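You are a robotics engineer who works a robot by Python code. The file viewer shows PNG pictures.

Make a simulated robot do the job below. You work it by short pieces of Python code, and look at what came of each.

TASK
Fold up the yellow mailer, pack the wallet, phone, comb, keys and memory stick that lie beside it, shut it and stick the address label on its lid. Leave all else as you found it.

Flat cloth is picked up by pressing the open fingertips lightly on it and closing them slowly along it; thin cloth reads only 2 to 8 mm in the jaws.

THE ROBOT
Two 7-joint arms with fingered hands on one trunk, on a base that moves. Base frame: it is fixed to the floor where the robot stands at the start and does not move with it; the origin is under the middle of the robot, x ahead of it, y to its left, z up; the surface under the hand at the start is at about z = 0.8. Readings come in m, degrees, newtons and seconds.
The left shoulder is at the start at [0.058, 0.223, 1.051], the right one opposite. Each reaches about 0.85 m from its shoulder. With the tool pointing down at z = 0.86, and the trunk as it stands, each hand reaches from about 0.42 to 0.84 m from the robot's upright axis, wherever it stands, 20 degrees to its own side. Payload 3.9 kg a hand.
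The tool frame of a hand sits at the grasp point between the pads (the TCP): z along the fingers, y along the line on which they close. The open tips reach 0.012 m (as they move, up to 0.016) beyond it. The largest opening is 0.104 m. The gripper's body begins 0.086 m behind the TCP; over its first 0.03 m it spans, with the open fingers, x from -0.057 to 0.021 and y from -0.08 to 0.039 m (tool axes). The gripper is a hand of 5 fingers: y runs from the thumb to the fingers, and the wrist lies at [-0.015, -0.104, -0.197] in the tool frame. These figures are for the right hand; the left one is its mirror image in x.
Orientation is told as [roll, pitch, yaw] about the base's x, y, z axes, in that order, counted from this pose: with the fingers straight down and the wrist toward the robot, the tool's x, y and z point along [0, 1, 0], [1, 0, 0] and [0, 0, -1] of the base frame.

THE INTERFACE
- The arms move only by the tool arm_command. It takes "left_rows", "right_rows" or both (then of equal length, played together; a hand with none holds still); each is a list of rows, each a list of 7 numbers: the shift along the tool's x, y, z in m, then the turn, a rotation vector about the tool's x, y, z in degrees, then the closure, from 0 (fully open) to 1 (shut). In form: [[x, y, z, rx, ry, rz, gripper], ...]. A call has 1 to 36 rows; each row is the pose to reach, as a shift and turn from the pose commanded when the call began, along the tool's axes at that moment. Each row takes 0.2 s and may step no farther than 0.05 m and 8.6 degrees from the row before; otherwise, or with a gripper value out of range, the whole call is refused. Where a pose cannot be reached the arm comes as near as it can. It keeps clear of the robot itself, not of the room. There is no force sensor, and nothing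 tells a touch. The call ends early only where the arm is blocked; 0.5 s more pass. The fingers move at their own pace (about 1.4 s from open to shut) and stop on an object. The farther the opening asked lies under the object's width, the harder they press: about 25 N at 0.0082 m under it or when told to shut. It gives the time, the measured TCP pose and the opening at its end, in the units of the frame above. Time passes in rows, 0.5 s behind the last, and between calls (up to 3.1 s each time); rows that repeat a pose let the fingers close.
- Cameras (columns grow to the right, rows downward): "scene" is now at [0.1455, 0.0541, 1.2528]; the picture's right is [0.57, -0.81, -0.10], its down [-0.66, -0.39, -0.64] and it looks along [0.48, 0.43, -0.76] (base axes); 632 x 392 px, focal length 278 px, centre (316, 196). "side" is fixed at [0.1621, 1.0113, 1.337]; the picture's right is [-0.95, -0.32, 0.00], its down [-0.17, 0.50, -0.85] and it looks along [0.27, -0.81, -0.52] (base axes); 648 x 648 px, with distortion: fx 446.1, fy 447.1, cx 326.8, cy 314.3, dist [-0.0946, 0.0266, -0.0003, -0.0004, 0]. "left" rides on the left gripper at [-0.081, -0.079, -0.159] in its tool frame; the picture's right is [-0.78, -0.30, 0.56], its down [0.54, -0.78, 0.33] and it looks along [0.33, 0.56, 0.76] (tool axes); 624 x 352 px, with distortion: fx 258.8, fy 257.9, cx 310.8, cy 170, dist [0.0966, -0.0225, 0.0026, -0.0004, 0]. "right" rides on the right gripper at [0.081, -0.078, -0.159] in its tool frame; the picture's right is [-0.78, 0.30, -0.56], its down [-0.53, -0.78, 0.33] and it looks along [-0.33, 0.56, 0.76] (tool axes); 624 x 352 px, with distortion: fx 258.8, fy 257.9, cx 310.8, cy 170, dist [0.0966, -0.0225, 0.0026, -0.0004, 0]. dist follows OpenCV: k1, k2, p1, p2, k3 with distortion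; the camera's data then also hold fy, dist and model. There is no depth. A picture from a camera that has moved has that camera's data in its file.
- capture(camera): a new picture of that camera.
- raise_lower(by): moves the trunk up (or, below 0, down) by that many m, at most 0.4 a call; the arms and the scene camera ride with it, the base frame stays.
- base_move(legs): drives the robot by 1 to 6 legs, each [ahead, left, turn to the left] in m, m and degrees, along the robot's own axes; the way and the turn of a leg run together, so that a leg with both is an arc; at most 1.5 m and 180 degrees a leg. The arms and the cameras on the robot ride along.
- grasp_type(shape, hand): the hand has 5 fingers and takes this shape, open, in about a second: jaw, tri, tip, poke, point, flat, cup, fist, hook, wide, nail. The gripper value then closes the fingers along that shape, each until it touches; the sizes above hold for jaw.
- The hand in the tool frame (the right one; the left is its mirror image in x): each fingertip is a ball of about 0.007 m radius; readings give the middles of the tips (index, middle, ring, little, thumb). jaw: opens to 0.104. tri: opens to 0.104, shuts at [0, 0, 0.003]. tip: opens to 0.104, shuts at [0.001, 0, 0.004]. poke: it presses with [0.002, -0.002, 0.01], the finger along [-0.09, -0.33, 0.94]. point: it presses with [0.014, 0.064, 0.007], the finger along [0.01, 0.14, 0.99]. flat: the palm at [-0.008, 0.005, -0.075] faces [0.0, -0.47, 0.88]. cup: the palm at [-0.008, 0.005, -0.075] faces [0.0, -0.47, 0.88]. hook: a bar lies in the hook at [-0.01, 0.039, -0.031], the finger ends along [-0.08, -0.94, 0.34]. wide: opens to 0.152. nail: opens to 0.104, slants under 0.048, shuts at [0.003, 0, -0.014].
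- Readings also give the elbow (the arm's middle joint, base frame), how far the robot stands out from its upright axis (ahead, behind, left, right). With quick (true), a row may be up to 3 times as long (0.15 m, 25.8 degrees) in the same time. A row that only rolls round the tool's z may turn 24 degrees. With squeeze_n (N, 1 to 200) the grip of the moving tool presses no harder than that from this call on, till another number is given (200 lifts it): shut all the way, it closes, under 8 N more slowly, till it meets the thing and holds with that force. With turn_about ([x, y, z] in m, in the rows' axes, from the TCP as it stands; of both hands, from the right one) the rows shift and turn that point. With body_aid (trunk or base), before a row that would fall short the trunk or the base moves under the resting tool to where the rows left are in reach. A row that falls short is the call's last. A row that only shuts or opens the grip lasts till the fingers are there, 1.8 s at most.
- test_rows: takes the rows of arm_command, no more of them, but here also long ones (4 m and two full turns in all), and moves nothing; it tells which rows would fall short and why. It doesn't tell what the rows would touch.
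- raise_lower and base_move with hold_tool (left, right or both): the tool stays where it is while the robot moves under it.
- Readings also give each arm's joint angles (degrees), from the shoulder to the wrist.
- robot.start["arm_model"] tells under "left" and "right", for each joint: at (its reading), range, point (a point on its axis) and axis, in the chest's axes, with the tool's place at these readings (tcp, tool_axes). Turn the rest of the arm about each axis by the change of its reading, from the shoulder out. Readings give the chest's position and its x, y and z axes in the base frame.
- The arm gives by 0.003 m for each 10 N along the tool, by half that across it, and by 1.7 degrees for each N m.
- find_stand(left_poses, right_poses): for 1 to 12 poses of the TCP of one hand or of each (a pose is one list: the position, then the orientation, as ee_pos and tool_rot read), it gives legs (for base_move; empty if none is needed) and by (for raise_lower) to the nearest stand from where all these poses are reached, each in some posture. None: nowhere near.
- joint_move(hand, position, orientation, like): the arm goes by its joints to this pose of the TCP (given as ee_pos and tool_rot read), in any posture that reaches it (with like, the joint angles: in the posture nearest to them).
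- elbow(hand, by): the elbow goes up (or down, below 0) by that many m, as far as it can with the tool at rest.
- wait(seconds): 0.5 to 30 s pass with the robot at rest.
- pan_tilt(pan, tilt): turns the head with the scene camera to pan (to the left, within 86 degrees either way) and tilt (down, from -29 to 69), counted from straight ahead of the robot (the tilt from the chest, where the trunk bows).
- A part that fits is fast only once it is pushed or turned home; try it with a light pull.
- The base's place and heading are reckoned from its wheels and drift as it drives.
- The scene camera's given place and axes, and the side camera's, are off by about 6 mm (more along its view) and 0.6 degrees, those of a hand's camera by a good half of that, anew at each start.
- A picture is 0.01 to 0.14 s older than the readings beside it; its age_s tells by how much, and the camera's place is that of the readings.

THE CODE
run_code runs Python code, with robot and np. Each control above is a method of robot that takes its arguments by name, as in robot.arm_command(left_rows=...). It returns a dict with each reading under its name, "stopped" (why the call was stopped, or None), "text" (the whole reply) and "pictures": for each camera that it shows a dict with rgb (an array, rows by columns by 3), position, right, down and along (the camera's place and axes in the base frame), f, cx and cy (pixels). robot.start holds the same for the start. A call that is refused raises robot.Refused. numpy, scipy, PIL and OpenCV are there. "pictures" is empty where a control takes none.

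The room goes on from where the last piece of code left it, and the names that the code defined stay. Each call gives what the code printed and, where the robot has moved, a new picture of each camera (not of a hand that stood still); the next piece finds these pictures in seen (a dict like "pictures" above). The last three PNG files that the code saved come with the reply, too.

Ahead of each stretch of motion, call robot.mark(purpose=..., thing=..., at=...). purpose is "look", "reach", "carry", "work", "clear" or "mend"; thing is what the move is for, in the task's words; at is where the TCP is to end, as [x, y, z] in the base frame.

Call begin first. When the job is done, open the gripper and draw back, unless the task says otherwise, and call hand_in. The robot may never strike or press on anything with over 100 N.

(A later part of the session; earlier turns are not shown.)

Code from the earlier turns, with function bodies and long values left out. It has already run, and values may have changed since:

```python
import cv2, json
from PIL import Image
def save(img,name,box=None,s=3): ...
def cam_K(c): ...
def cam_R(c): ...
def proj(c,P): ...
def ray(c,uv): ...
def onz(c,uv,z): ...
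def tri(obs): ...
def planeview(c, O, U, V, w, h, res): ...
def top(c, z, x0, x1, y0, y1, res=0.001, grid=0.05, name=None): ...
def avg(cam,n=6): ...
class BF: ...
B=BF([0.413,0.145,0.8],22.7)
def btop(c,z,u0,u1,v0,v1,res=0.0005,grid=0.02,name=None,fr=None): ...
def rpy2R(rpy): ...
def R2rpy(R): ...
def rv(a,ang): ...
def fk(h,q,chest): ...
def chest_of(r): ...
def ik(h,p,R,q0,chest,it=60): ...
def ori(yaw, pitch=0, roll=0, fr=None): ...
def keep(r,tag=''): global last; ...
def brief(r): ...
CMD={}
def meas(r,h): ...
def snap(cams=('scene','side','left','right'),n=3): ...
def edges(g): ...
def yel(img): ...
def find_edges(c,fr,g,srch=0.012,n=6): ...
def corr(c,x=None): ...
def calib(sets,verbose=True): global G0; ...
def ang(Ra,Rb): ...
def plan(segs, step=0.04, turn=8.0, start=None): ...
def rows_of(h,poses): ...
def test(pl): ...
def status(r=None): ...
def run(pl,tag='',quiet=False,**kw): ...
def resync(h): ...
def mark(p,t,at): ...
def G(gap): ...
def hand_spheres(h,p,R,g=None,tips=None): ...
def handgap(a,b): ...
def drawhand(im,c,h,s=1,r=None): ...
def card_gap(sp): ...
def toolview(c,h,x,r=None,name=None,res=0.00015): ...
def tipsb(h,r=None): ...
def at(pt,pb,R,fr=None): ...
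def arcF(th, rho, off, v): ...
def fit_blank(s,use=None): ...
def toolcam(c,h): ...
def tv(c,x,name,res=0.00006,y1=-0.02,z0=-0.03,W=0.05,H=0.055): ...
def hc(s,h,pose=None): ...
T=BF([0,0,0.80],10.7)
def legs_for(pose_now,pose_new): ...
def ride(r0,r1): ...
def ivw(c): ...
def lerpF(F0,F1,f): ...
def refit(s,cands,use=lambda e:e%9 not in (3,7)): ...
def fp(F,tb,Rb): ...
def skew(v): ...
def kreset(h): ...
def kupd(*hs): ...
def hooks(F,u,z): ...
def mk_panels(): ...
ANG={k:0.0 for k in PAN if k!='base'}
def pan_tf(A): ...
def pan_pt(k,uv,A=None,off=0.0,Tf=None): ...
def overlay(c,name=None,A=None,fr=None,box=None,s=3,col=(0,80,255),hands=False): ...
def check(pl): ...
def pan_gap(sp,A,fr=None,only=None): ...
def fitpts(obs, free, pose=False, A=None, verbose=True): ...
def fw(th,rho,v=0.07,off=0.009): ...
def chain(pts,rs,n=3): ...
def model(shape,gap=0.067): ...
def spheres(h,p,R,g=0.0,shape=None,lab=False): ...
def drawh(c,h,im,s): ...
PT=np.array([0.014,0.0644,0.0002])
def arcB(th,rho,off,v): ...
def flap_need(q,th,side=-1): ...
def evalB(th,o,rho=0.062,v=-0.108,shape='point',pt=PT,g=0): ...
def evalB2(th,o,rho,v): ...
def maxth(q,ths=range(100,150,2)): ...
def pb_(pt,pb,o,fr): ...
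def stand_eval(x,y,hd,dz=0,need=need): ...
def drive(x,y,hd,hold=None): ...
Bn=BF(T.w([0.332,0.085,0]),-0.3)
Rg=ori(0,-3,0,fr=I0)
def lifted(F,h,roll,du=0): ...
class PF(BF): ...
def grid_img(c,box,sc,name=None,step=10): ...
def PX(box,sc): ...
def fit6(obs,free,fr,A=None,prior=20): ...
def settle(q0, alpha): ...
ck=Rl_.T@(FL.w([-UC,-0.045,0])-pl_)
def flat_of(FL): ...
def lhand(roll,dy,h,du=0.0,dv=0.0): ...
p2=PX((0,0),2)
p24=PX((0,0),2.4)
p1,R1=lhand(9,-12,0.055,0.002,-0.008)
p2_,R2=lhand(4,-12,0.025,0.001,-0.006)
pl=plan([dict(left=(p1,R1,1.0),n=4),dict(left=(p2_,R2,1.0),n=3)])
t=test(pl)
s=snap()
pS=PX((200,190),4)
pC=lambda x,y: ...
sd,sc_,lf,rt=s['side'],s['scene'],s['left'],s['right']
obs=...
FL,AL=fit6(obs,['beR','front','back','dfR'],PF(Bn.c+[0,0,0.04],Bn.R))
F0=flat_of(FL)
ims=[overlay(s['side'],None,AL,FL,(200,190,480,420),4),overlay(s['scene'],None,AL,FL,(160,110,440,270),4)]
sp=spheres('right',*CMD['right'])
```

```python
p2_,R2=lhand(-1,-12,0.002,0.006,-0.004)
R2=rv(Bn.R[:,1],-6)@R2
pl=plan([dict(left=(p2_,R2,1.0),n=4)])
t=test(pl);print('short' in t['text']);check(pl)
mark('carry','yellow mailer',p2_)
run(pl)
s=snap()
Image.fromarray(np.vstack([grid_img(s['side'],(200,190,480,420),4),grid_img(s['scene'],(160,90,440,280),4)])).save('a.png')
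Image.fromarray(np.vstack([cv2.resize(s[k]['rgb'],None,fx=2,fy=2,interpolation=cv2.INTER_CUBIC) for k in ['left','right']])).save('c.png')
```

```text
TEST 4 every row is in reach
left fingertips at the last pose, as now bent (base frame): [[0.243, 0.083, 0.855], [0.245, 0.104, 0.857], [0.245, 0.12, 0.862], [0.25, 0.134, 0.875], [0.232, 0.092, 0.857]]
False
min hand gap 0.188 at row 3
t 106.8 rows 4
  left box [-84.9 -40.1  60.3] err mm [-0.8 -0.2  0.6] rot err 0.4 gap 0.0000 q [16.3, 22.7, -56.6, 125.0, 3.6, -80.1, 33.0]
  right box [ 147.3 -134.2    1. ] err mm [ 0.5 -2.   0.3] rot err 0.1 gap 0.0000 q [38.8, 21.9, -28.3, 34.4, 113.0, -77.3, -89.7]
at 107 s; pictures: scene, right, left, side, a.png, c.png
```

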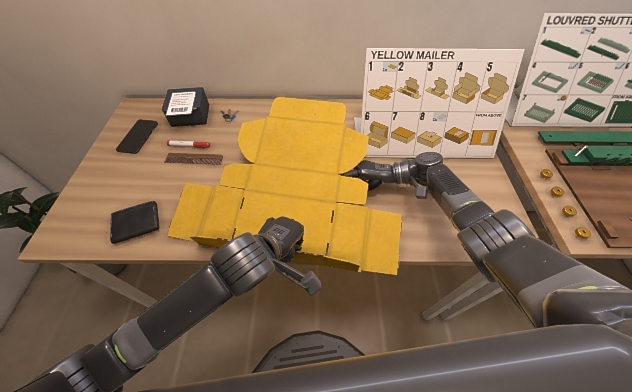

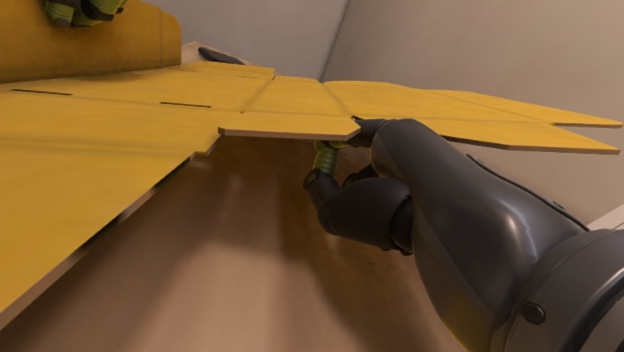

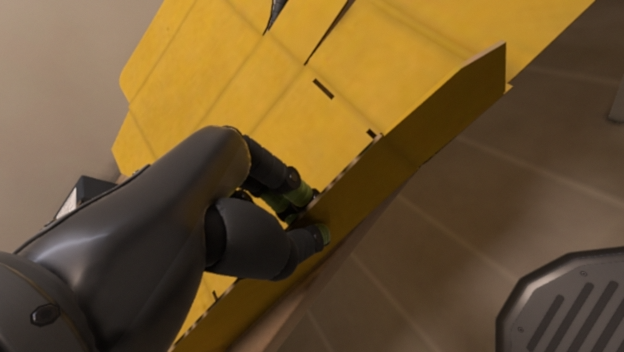

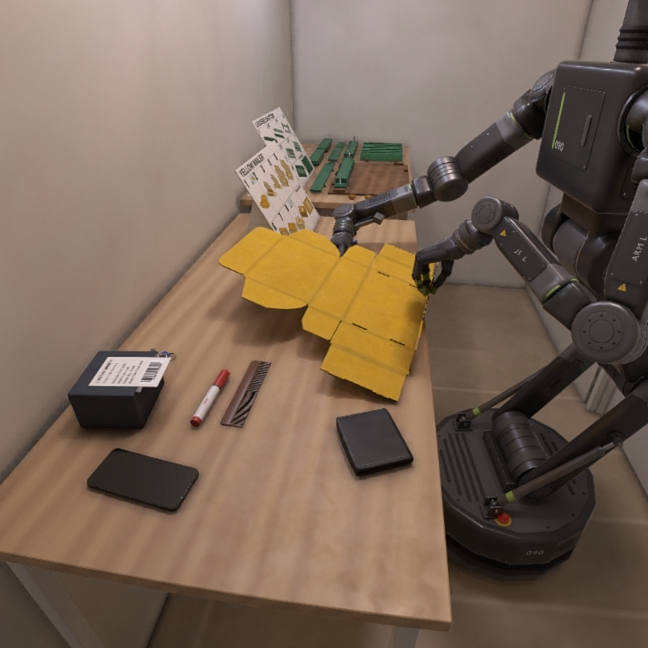

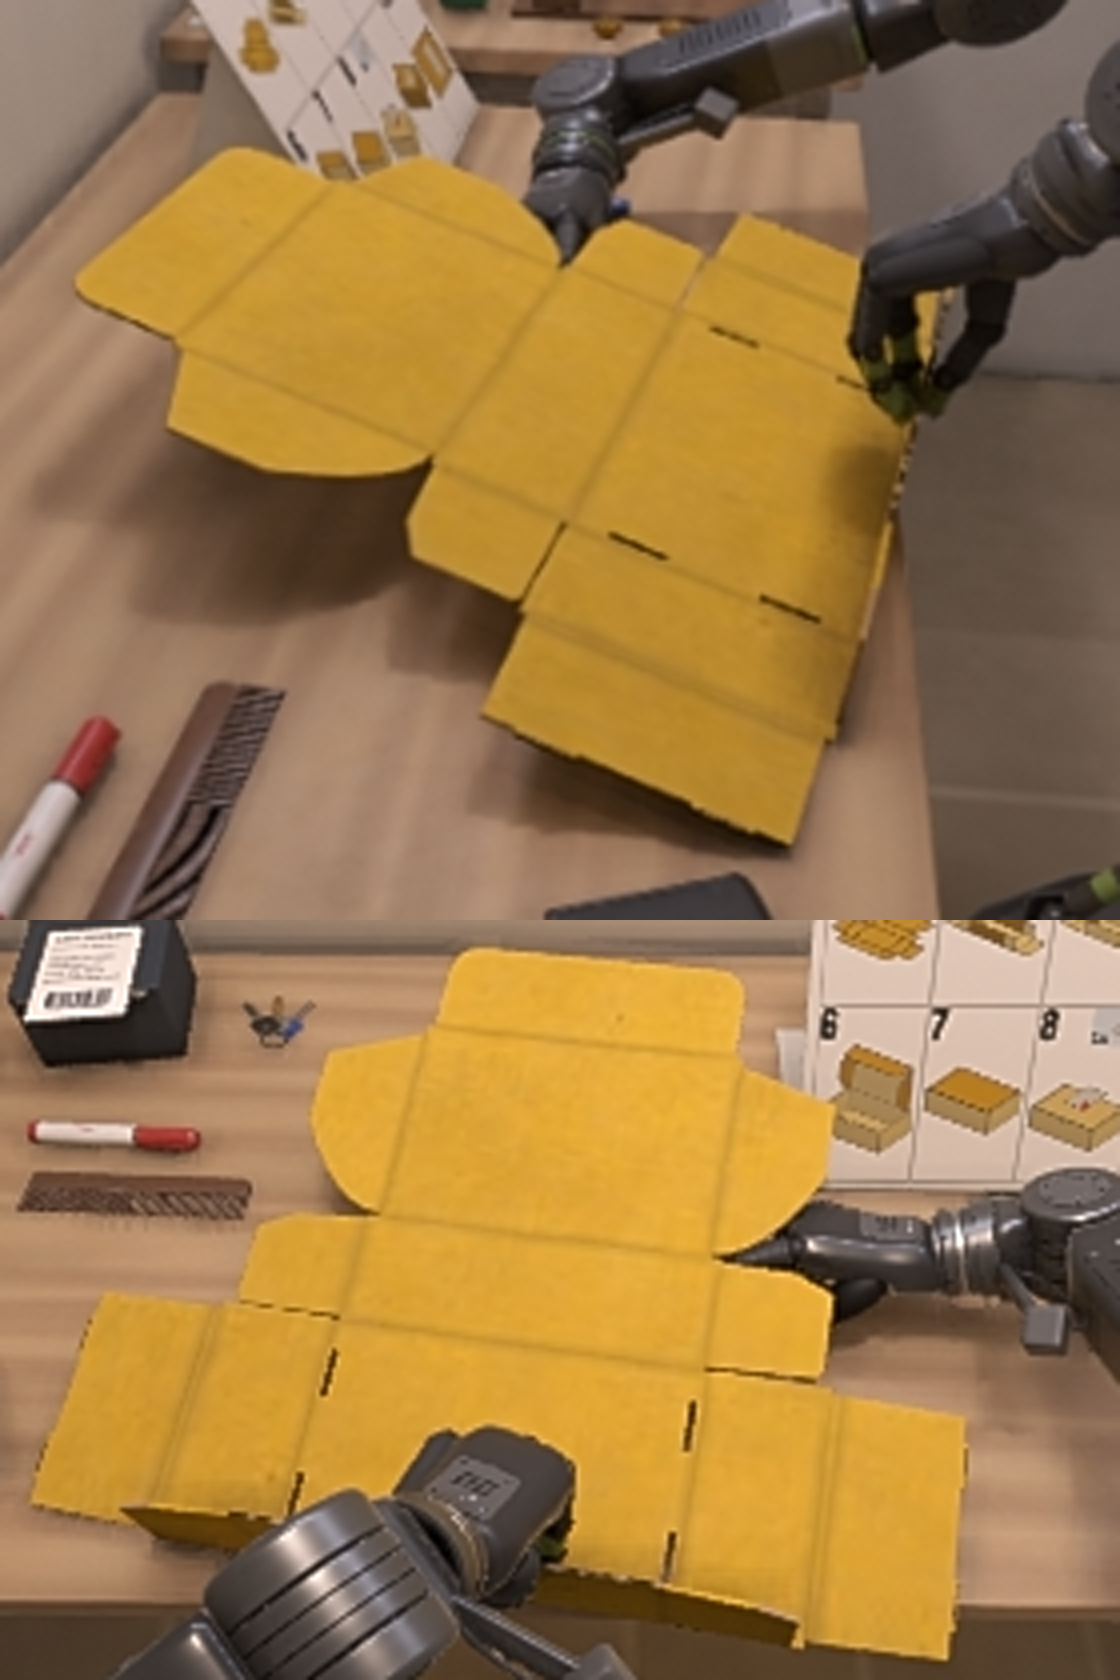

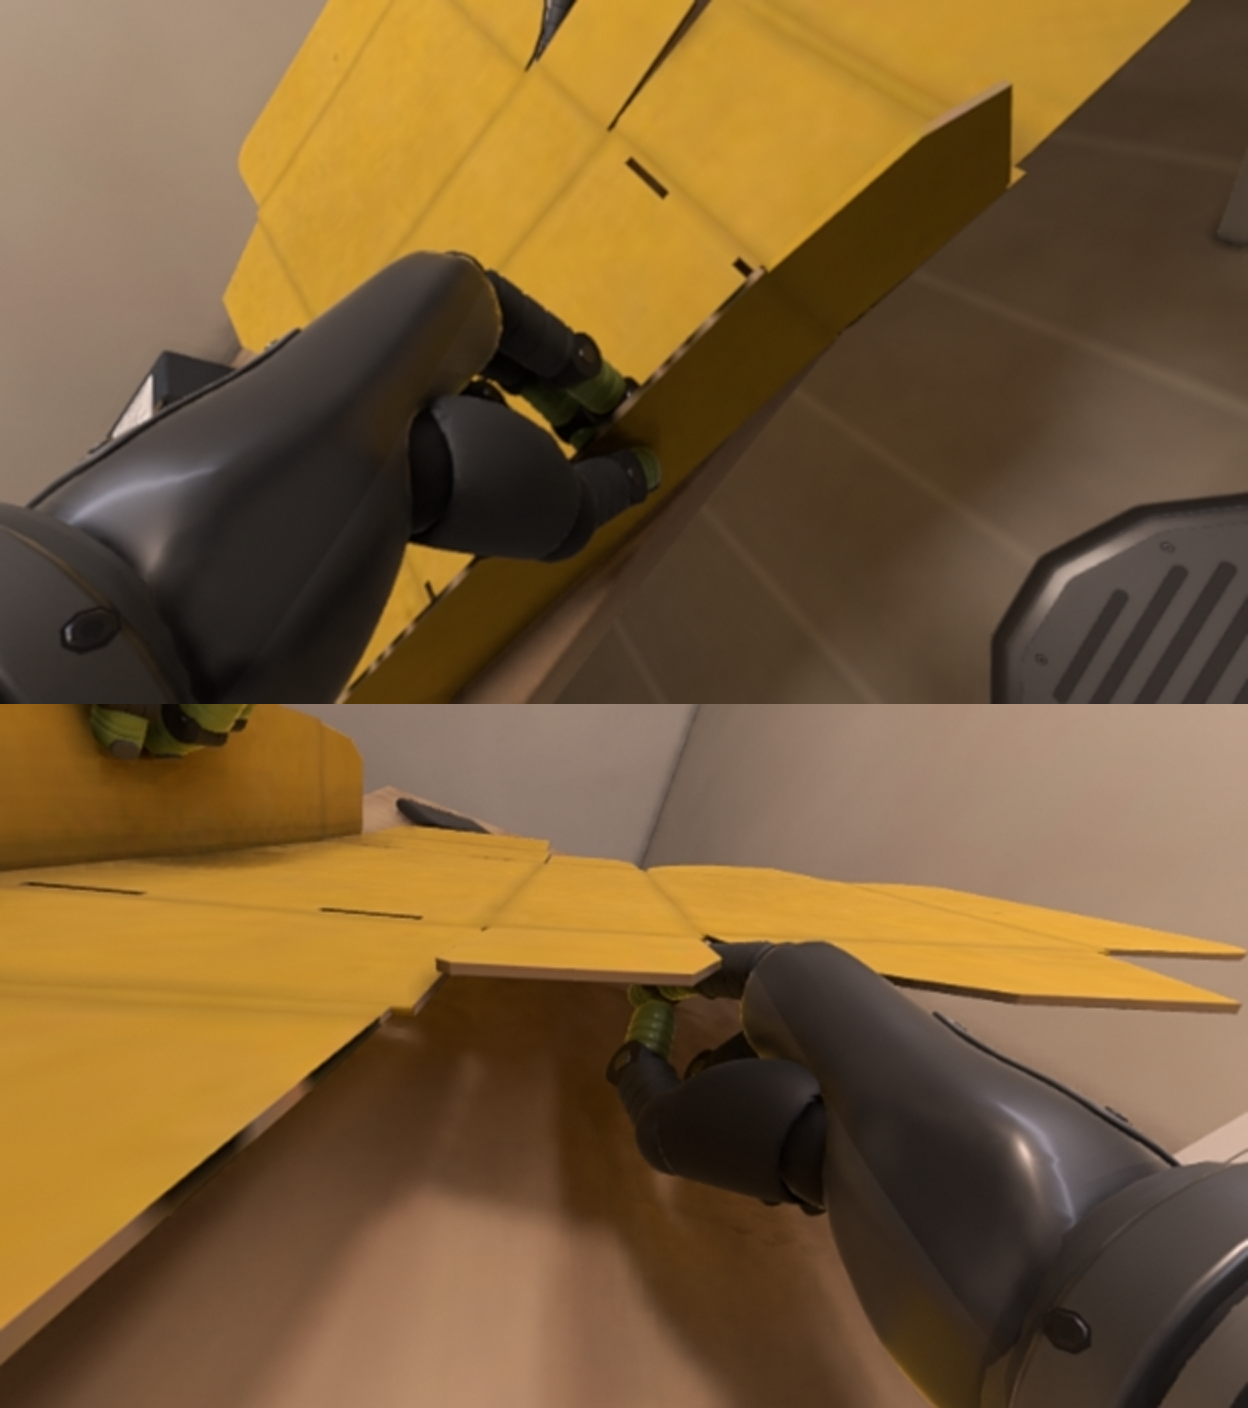

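```python
pS=PX((200,190),4);pC=lambda x,y:PX((160,90),4)(x,y-920)
sd,sc_,lf,rt=s['side'],s['scene'],s['left'],s['right']
obs=[(sd,'inL',(72.7,286),pS(481,714)),(sd,'inL',(-72.7,286),pS(791,844)),(sd,'dfL',(280,183),pS(167,427)),(sd,'beL',(137,197),pS(411,556)),(sd,'inR',(72.7,-286),pS(742,213)),(sd,'dfR',(280,-183),pS(408,156)),
(sc_,'inR',(72.7,-286),pC(965,1417)),(sc_,'inR',(-72.7,-286),pC(947,1660)),(sc_,'inL',(72.7,286),pC(105,1293)),(sc_,'inL',(-72.7,286),pC(32,1503)),(sc_,'dfL',(280,183),pC(328,1052)),(sc_,'dfR',(280,-183),pC(835,1106)),(lf,'feR',(-137,-197),p2(1011,84)),(rt,'dfR',(280,-183),p2(1239,1005-704)),(rt,'beR',(84,-196),p2(438,965-704))]
FL,AL=fit6(obs,['beR','front','back','dfR'],FL)
F0=flat_of(FL);print(T.b(F0.c),F0.yaw,Bn.yaw,T.b(Bn.c))
ims=[overlay(s['side'],None,AL,FL,(200,190,480,420),4),overlay(s['scene'],None,AL,FL,(160,90,440,280),4)]
Image.fromarray(np.vstack(ims)).save('a.png')
sp,lab=spheres('right',*CMD['right'],lab=True);print(pan_gap(sp,AL,FL))
print(np.round(FL.b(CMD['right'][0]+CMD['right'][1]@PT)*1000,1),np.round(F0.b(CMD['right'][0]+CMD['right'][1]@PT)*1000,1))
print(FL.b(CMD['left'][0])*1000, T.b(FL.w([[-0.079,-0.045,0],[-0.0727,0.286,0],[-0.0727,-0.286,0]]))*1000)
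q=F0.b(sp[:,:3]);i=np.argmin(q[:,2]-sp[:,3]);print('lowest',q[i]*1000,sp[i,3],lab[i])
for i in range(len(q)):
    if 'ind' in str(lab[i]) : print(i,lab[i],np.round(q[i]*1000),sp[i,3])
print(last['text'])
```

```text
T [341.5457  70.9222  26.5305] rpy [ -1.1 -15.3   1.1] {'beR': 8.4, 'front': 96.5, 'back': 0.0, 'dfR': 7.5} res 3.7 1.05
[0.3442 0.0701 0.    ] 0.8548320657400746 -0.3 [0.332 0.085 0.   ]
{'base': (55, 106), 'front': (205, 103), 'back': (-3, 88), 'lid': (3, 89), 'tuck': (105, 70), 'feL': (299, 93), 'beL': (209, 93), 'dfL': (201, 93), 'sideL': (218, 93), 'stripL': (295, 93), 'inL': (302, 93), 'feR': (198, 39), 'beR': (-3, 88), 'dfR': (-4, 86), 'sideR': (51, 103), 'stripR': (59, 99), 'inR': (53, 39)}
[138.2 -93.1 -25.6] [137.3 -92.5  40. ]
[-70.3349 -40.1914  52.8872] [[ 258.704    39.245     6.5354]
 [ 321.2837  364.3063    2.1063]
 [ 223.4961 -199.1747   12.6298]]
lowest [ 196.0021 -169.8734   21.2226] 0.008 curl
83 index [ 159. -163.   81.] 0.01
84 index [ 157. -155.   78.] 0.009800000000000001
85 index [ 155. -148.   75.] 0.0096
86 index [ 153. -140.   71.] 0.009399999999999999
87 index [ 151. -132.   68.] 0.0092
88 index [ 149. -124.   65.] 0.009
89 index [ 147. -117.   60.] 0.008666666666666668
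90 index [ 144. -111.   55.] 0.008333333333333333
91 index [ 142. -104.   50.] 0.008
92 index [140. -99.  45.] 0.00775
93 index [137. -93.  40.] 0.0075
t: 106.8
left_ee_pos: [0.2404, 0.0921, 0.8608]
left_tool_rot: [2.2, -3.0, -11.9]
left_finger_gap: 0.0
left_shape: jaw
left_fingertips: [[-0.0091, 0.0047, 0.0049], [0.0115, 0.002, 0.0039], [0.0271, -0.0019, -0.0019], [0.042, 0.0011, -0.0128], [-0.0019, -0.0103, 0.0027]]
left_joint angles: [16.3, 22.7, -56.6, 125.0, 3.6, -80.1, 33.0]
left_elbow: [-0.0699, 0.3288, 0.9543]
right_ee_pos: [0.468, -0.0124, 0.8015]
right_tool_rot: [22.1, -33.1, 79.6]
right_finger_gap: 0.0
right_shape: point
right_fingertips: [[0.0137, 0.0629, 0.0001], [-0.0106, -0.0066, -0.0574], [-0.0258, -0.0093, -0.0627], [-0.0372, -0.0091, -0.067], [0.0176, 0.0305, -0.027]]
right_joint angles: [38.8, 21.9, -28.3, 34.4, 113.0, -77.3, -89.7]
right_elbow: [0.2513, -0.2668, 1.0178]
left joints allow a turn about the tool's z of: [250.0, -70.0]
trunk travel left (down, up): [-0.363, 0.028]
robot x, y, heading: [-0.0635, -0.0221, 18.7]
stands out: [0.578, 0.325, 0.406, 0.418]
chest position: [-0.0889, -0.0312, 1.2479]
chest axes: [[0.9464, 0.3229, -0.0046], [-0.3229, 0.9464, 0.0007], [0.0046, 0.0008, 1.0]]
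head pan, tilt: [-7.9, 55.0]
at 107 s; pictures: a.png
```

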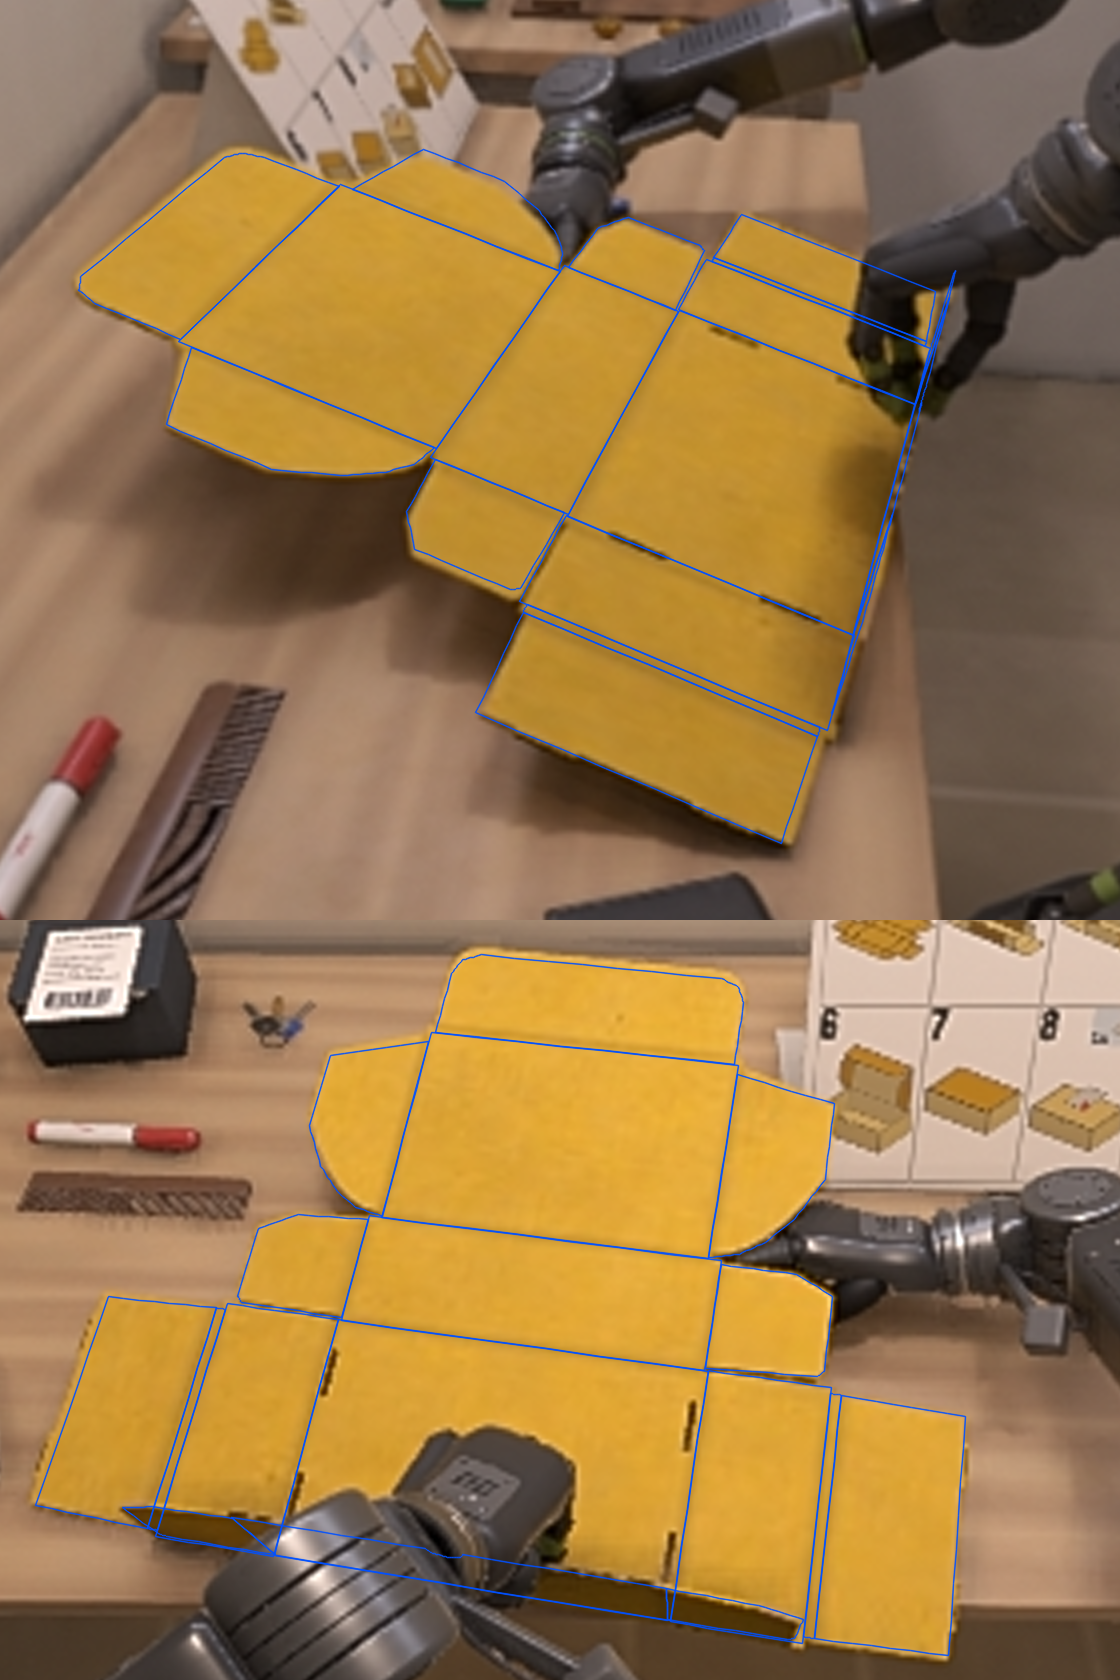

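```python
B.set(F0.c,F0.yaw)
ANG.update(beR=8,dfR=6)
pL0,RL0,_=CMD['left']
RH=ori(-80,20,8)
Rm=ori(-30,6,2)
Rm2=ori(-62,15,6)
segs=[dict(left=(pL0+[0,0,0.002],RL0,G(0.03)),n=2),dict(left=(B.w([-0.076,-0.036,0.103]),ori(-16,3,0),G(0.034)),n=2),dict(left=(B.w([-0.05,-0.015,0.108]),ori(-40,9,3),G(0.012)),n=3),dict(left=(B.w([-0.034,0.003,0.08]),Rm2,1.0),n=3),dict(left=(B.w([-0.032,0.01,0.048]),RH,1.0),n=3)]
pl=plan(segs)
A_=dict(AL,front=91)
for i,(p,R,g) in enumerate(pl['left']):
    d=pan_gap(spheres('left',p,R,g),A_,FL,only=['base','front','feL','feR']);print(i,np.round(B.b(p)*1000),round(0.104*(1-g),3),d)
t=test(pl);print('short' in t['text']);check(pl)
```

```text
0 [-85. -39.  61.] 0.015 {'base': (38, 64), 'front': (-2, 99), 'feL': (121, 85), 'feR': (68, 53)}
1 [-85. -39.  62.] 0.03 {'base': (37, 64), 'front': (5, 98), 'feL': (125, 85), 'feR': (68, 53)}
2 [-80. -38.  82.] 0.032 {'base': (56, 64), 'front': (-4, 98), 'feL': (129, 85), 'feR': (73, 53)}
3 [-76. -36. 103.] 0.034 {'base': (74, 64), 'front': (9, 98), 'feL': (135, 85), 'feR': (79, 53)}
4 [-70. -31. 104.] 0.029 {'base': (75, 64), 'front': (11, 98), 'feL': (136, 85), 'feR': (84, 53)}
5 [-63. -26. 105.] 0.023 {'base': (75, 64), 'front': (18, 98), 'feL': (132, 96), 'feR': (89, 53)}
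6 [-57. -20. 107.] 0.018 {'base': (76, 64), 'front': (26, 99), 'feL': (127, 96), 'feR': (96, 53)}
7 [-50. -15. 108.] 0.012 {'base': (76, 64), 'front': (35, 98), 'feL': (123, 96), 'feR': (102, 53)}
8 [-45.  -9.  99.] 0.008 {'base': (66, 65), 'front': (36, 97), 'feL': (114, 95), 'feR': (107, 52)}
9 [-39.  -3.  89.] 0.004 {'base': (56, 66), 'front': (38, 98), 'feL': (104, 93), 'feR': (112, 50)}
10 [-34.   3.  80.] 0.0 {'base': (46, 66), 'front': (41, 97), 'feL': (94, 94), 'feR': (115, 48)}
11 [-33.   5.  69.] 0.0 {'base': (36, 102), 'front': (40, 95), 'feL': (83, 36), 'feR': (113, 48)}
12 [-33.   8.  59.] 0.0 {'base': (25, 102), 'front': (38, 94), 'feL': (70, 36), 'feR': (113, 48)}
13 [-32.  10.  48.] 0.0 {'base': (15, 102), 'front': (38, 92), 'feL': (60, 36), 'feR': (114, 48)}
TEST 14 every row is in reach
left fingertips at the last pose, as now bent (base frame): [[0.286, 0.136, 0.844], [0.304, 0.143, 0.847], [0.318, 0.152, 0.852], [0.331, 0.156, 0.867], [0.29, 0.151, 0.842]]
False
min hand gap 0.158 at row 13
at 107 s; pictures: scene, side
```

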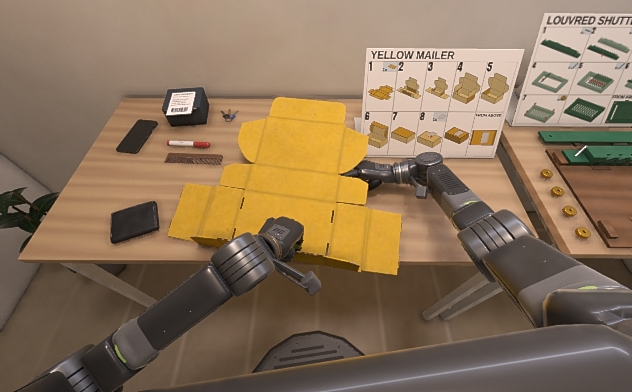

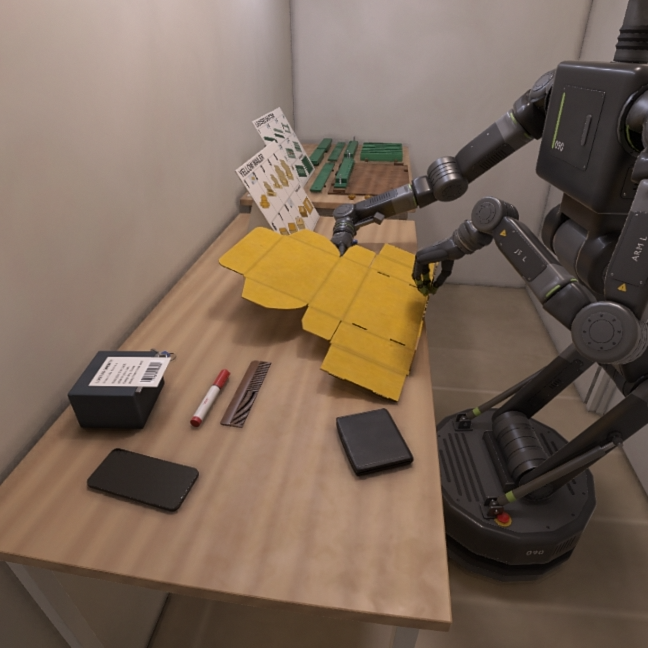

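```python
segs=[dict(left=(pL0+[-0.002,0,0.002],RL0,G(0.036)),n=3),dict(left=(B.w([-0.094,-0.037,0.101]),ori(-14,3,0),G(0.036)),n=2),dict(left=(B.w([-0.062,-0.02,0.112]),ori(-38,9,3),G(0.014)),n=3),dict(left=(B.w([-0.036,0.001,0.082]),Rm2,1.0),n=3),dict(left=(B.w([-0.032,0.01,0.048]),RH,1.0),n=3)]
pl=plan(segs)
print([pan_gap(spheres('left',p,R,g),A_,FL,only=['front'])['front'][0] for p,R,g in pl['left']])
t=test(pl);print('short' in t['text'])
mark('reach','floor panel of the yellow mailer',pl['left'][-1][0])
run(pl,squeeze_n=200)
s=snap()
ims=[overlay(s['side'],None,A_,FL,(200,190,480,420),4),overlay(s['scene'],None,A_,FL,(160,90,440,280),4)]
Image.fromarray(np.vstack(ims)).save('a.png')
Image.fromarray(np.vstack([overlay(s[k],None,A_,FL,None,2) for k in ['left','right']])).save('c.png')
```

```text
[-3, 3, 10, 8, 17, 11, 12, 18, 27, 30, 32, 35, 40, 39, 38, 38]
TEST 16 every row is in reach
left fingertips at the last pose, as now bent (base frame): [[0.286, 0.136, 0.844], [0.304, 0.143, 0.847], [0.318, 0.152, 0.852], [0.331, 0.156, 0.867], [0.29, 0.151, 0.842]]
False
t 112.0 rows 16
  left box [-31.4  11.4  51.1] err mm [0.6 1.4 3.1] rot err 1.0 gap 0.0059 q [34.4, 37.2, -56.4, 93.6, 99.3, -50.9, -75.1]
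  right box [ 140.4 -146.7    1. ] err mm [ 0.2 -1.4  0.3] rot err 0.2 gap 0.0957 q [39.0, 21.7, -28.4, 33.7, 113.0, -77.5, -90.1]
at 112 s; pictures: scene, right, left, side, a.png, c.png
```

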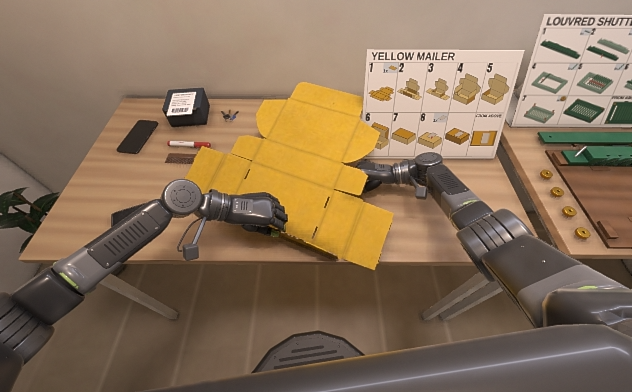

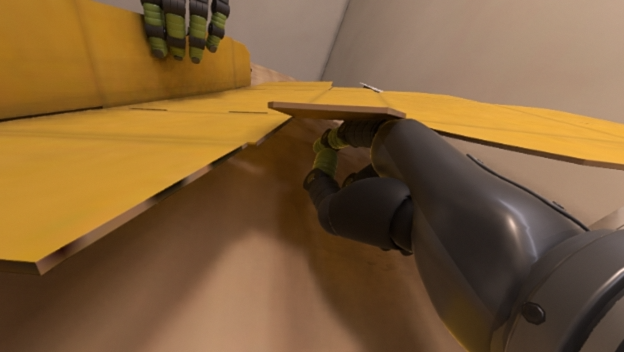

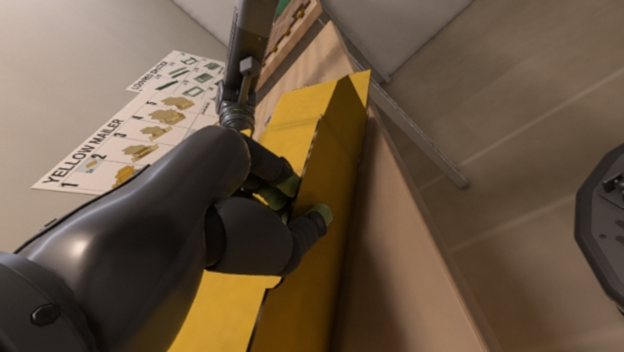

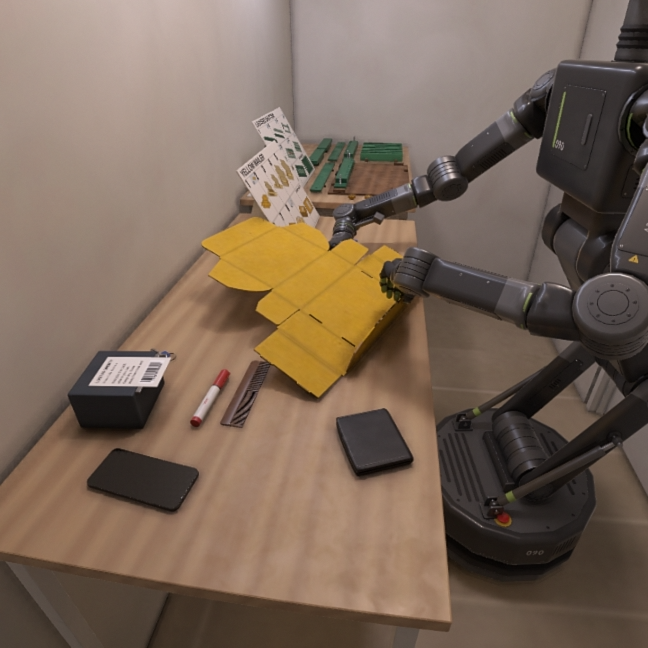

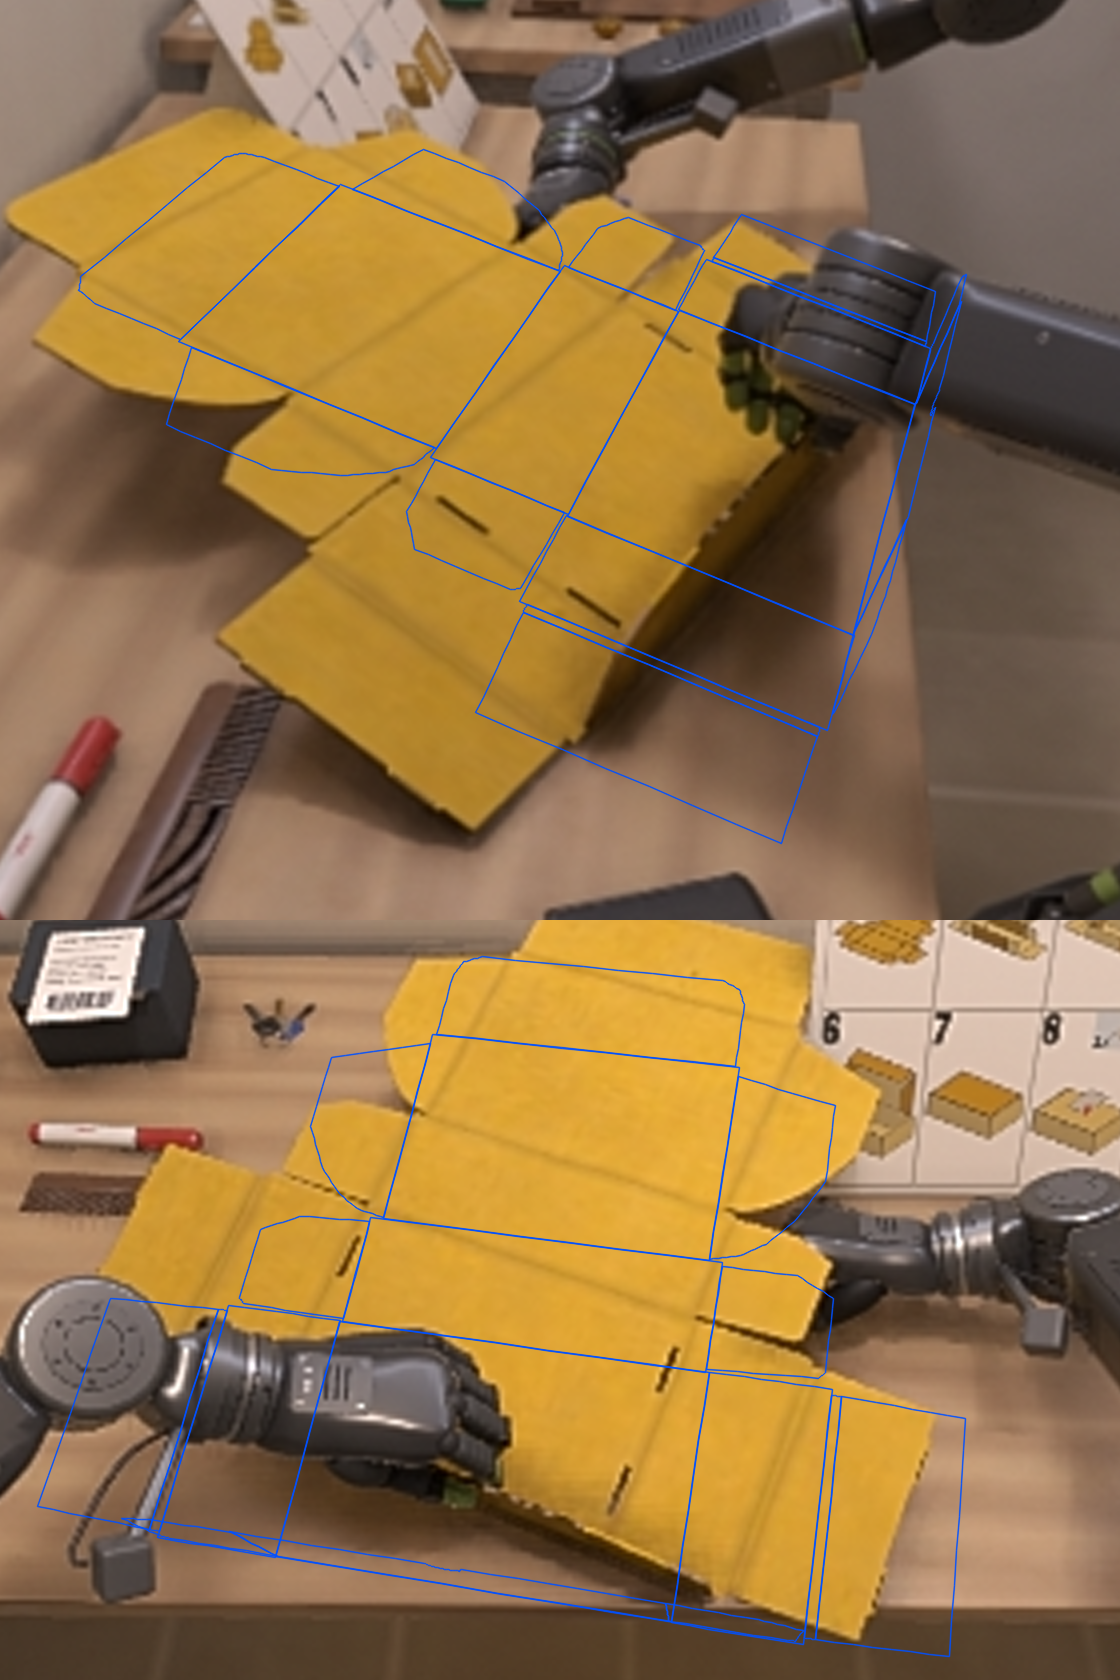

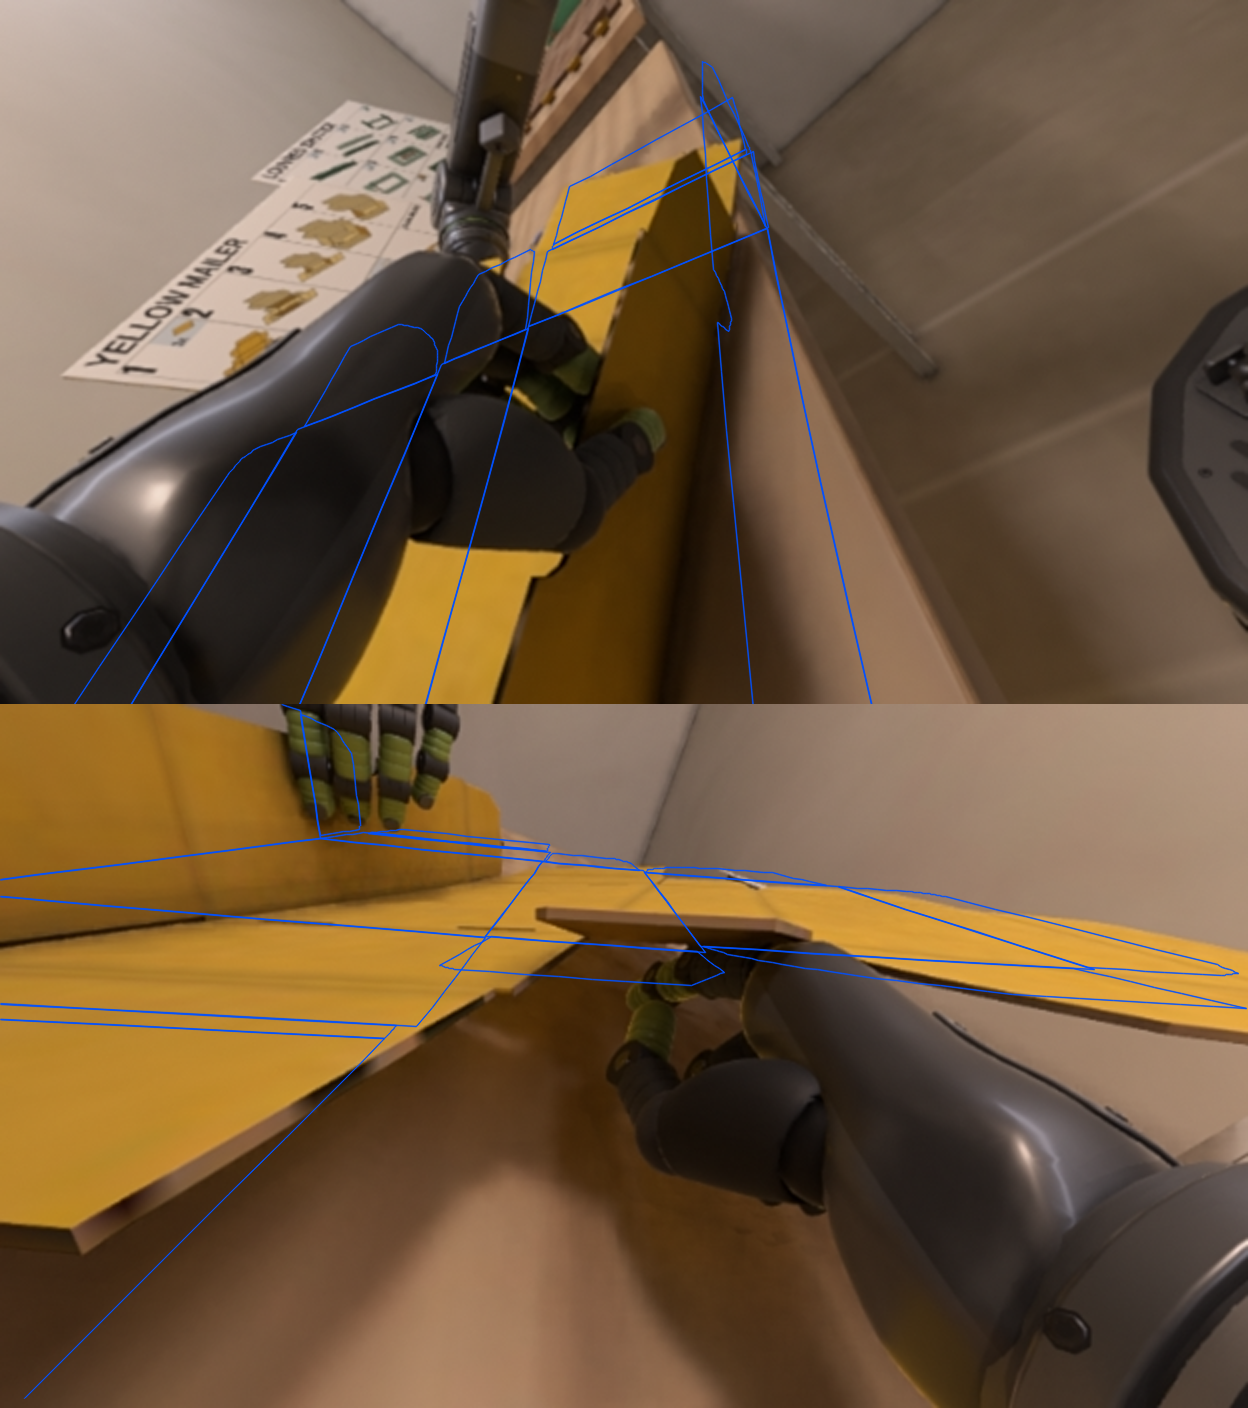

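```python
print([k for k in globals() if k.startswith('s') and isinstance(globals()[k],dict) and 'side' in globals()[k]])
print(last['left_fingertips'])
Image.fromarray(np.hstack([grid_img(sd,(190,90,350,300),4),grid_img(s['side'],(190,90,350,300),4)])).save('a.png')
Image.fromarray(np.vstack([grid_img(s['side'],(190,190,470,420),4),grid_img(s['scene'],(160,70,440,280),4)])).save('b.png')
print(sc_['position'],s['scene']['position'],sc_['along'],s['scene']['along'])
```

```text
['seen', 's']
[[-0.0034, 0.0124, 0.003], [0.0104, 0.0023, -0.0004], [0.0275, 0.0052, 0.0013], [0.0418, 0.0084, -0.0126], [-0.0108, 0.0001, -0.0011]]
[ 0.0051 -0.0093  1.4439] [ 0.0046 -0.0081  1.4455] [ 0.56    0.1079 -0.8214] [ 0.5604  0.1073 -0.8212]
at 112 s; pictures: a.png, b.png
```

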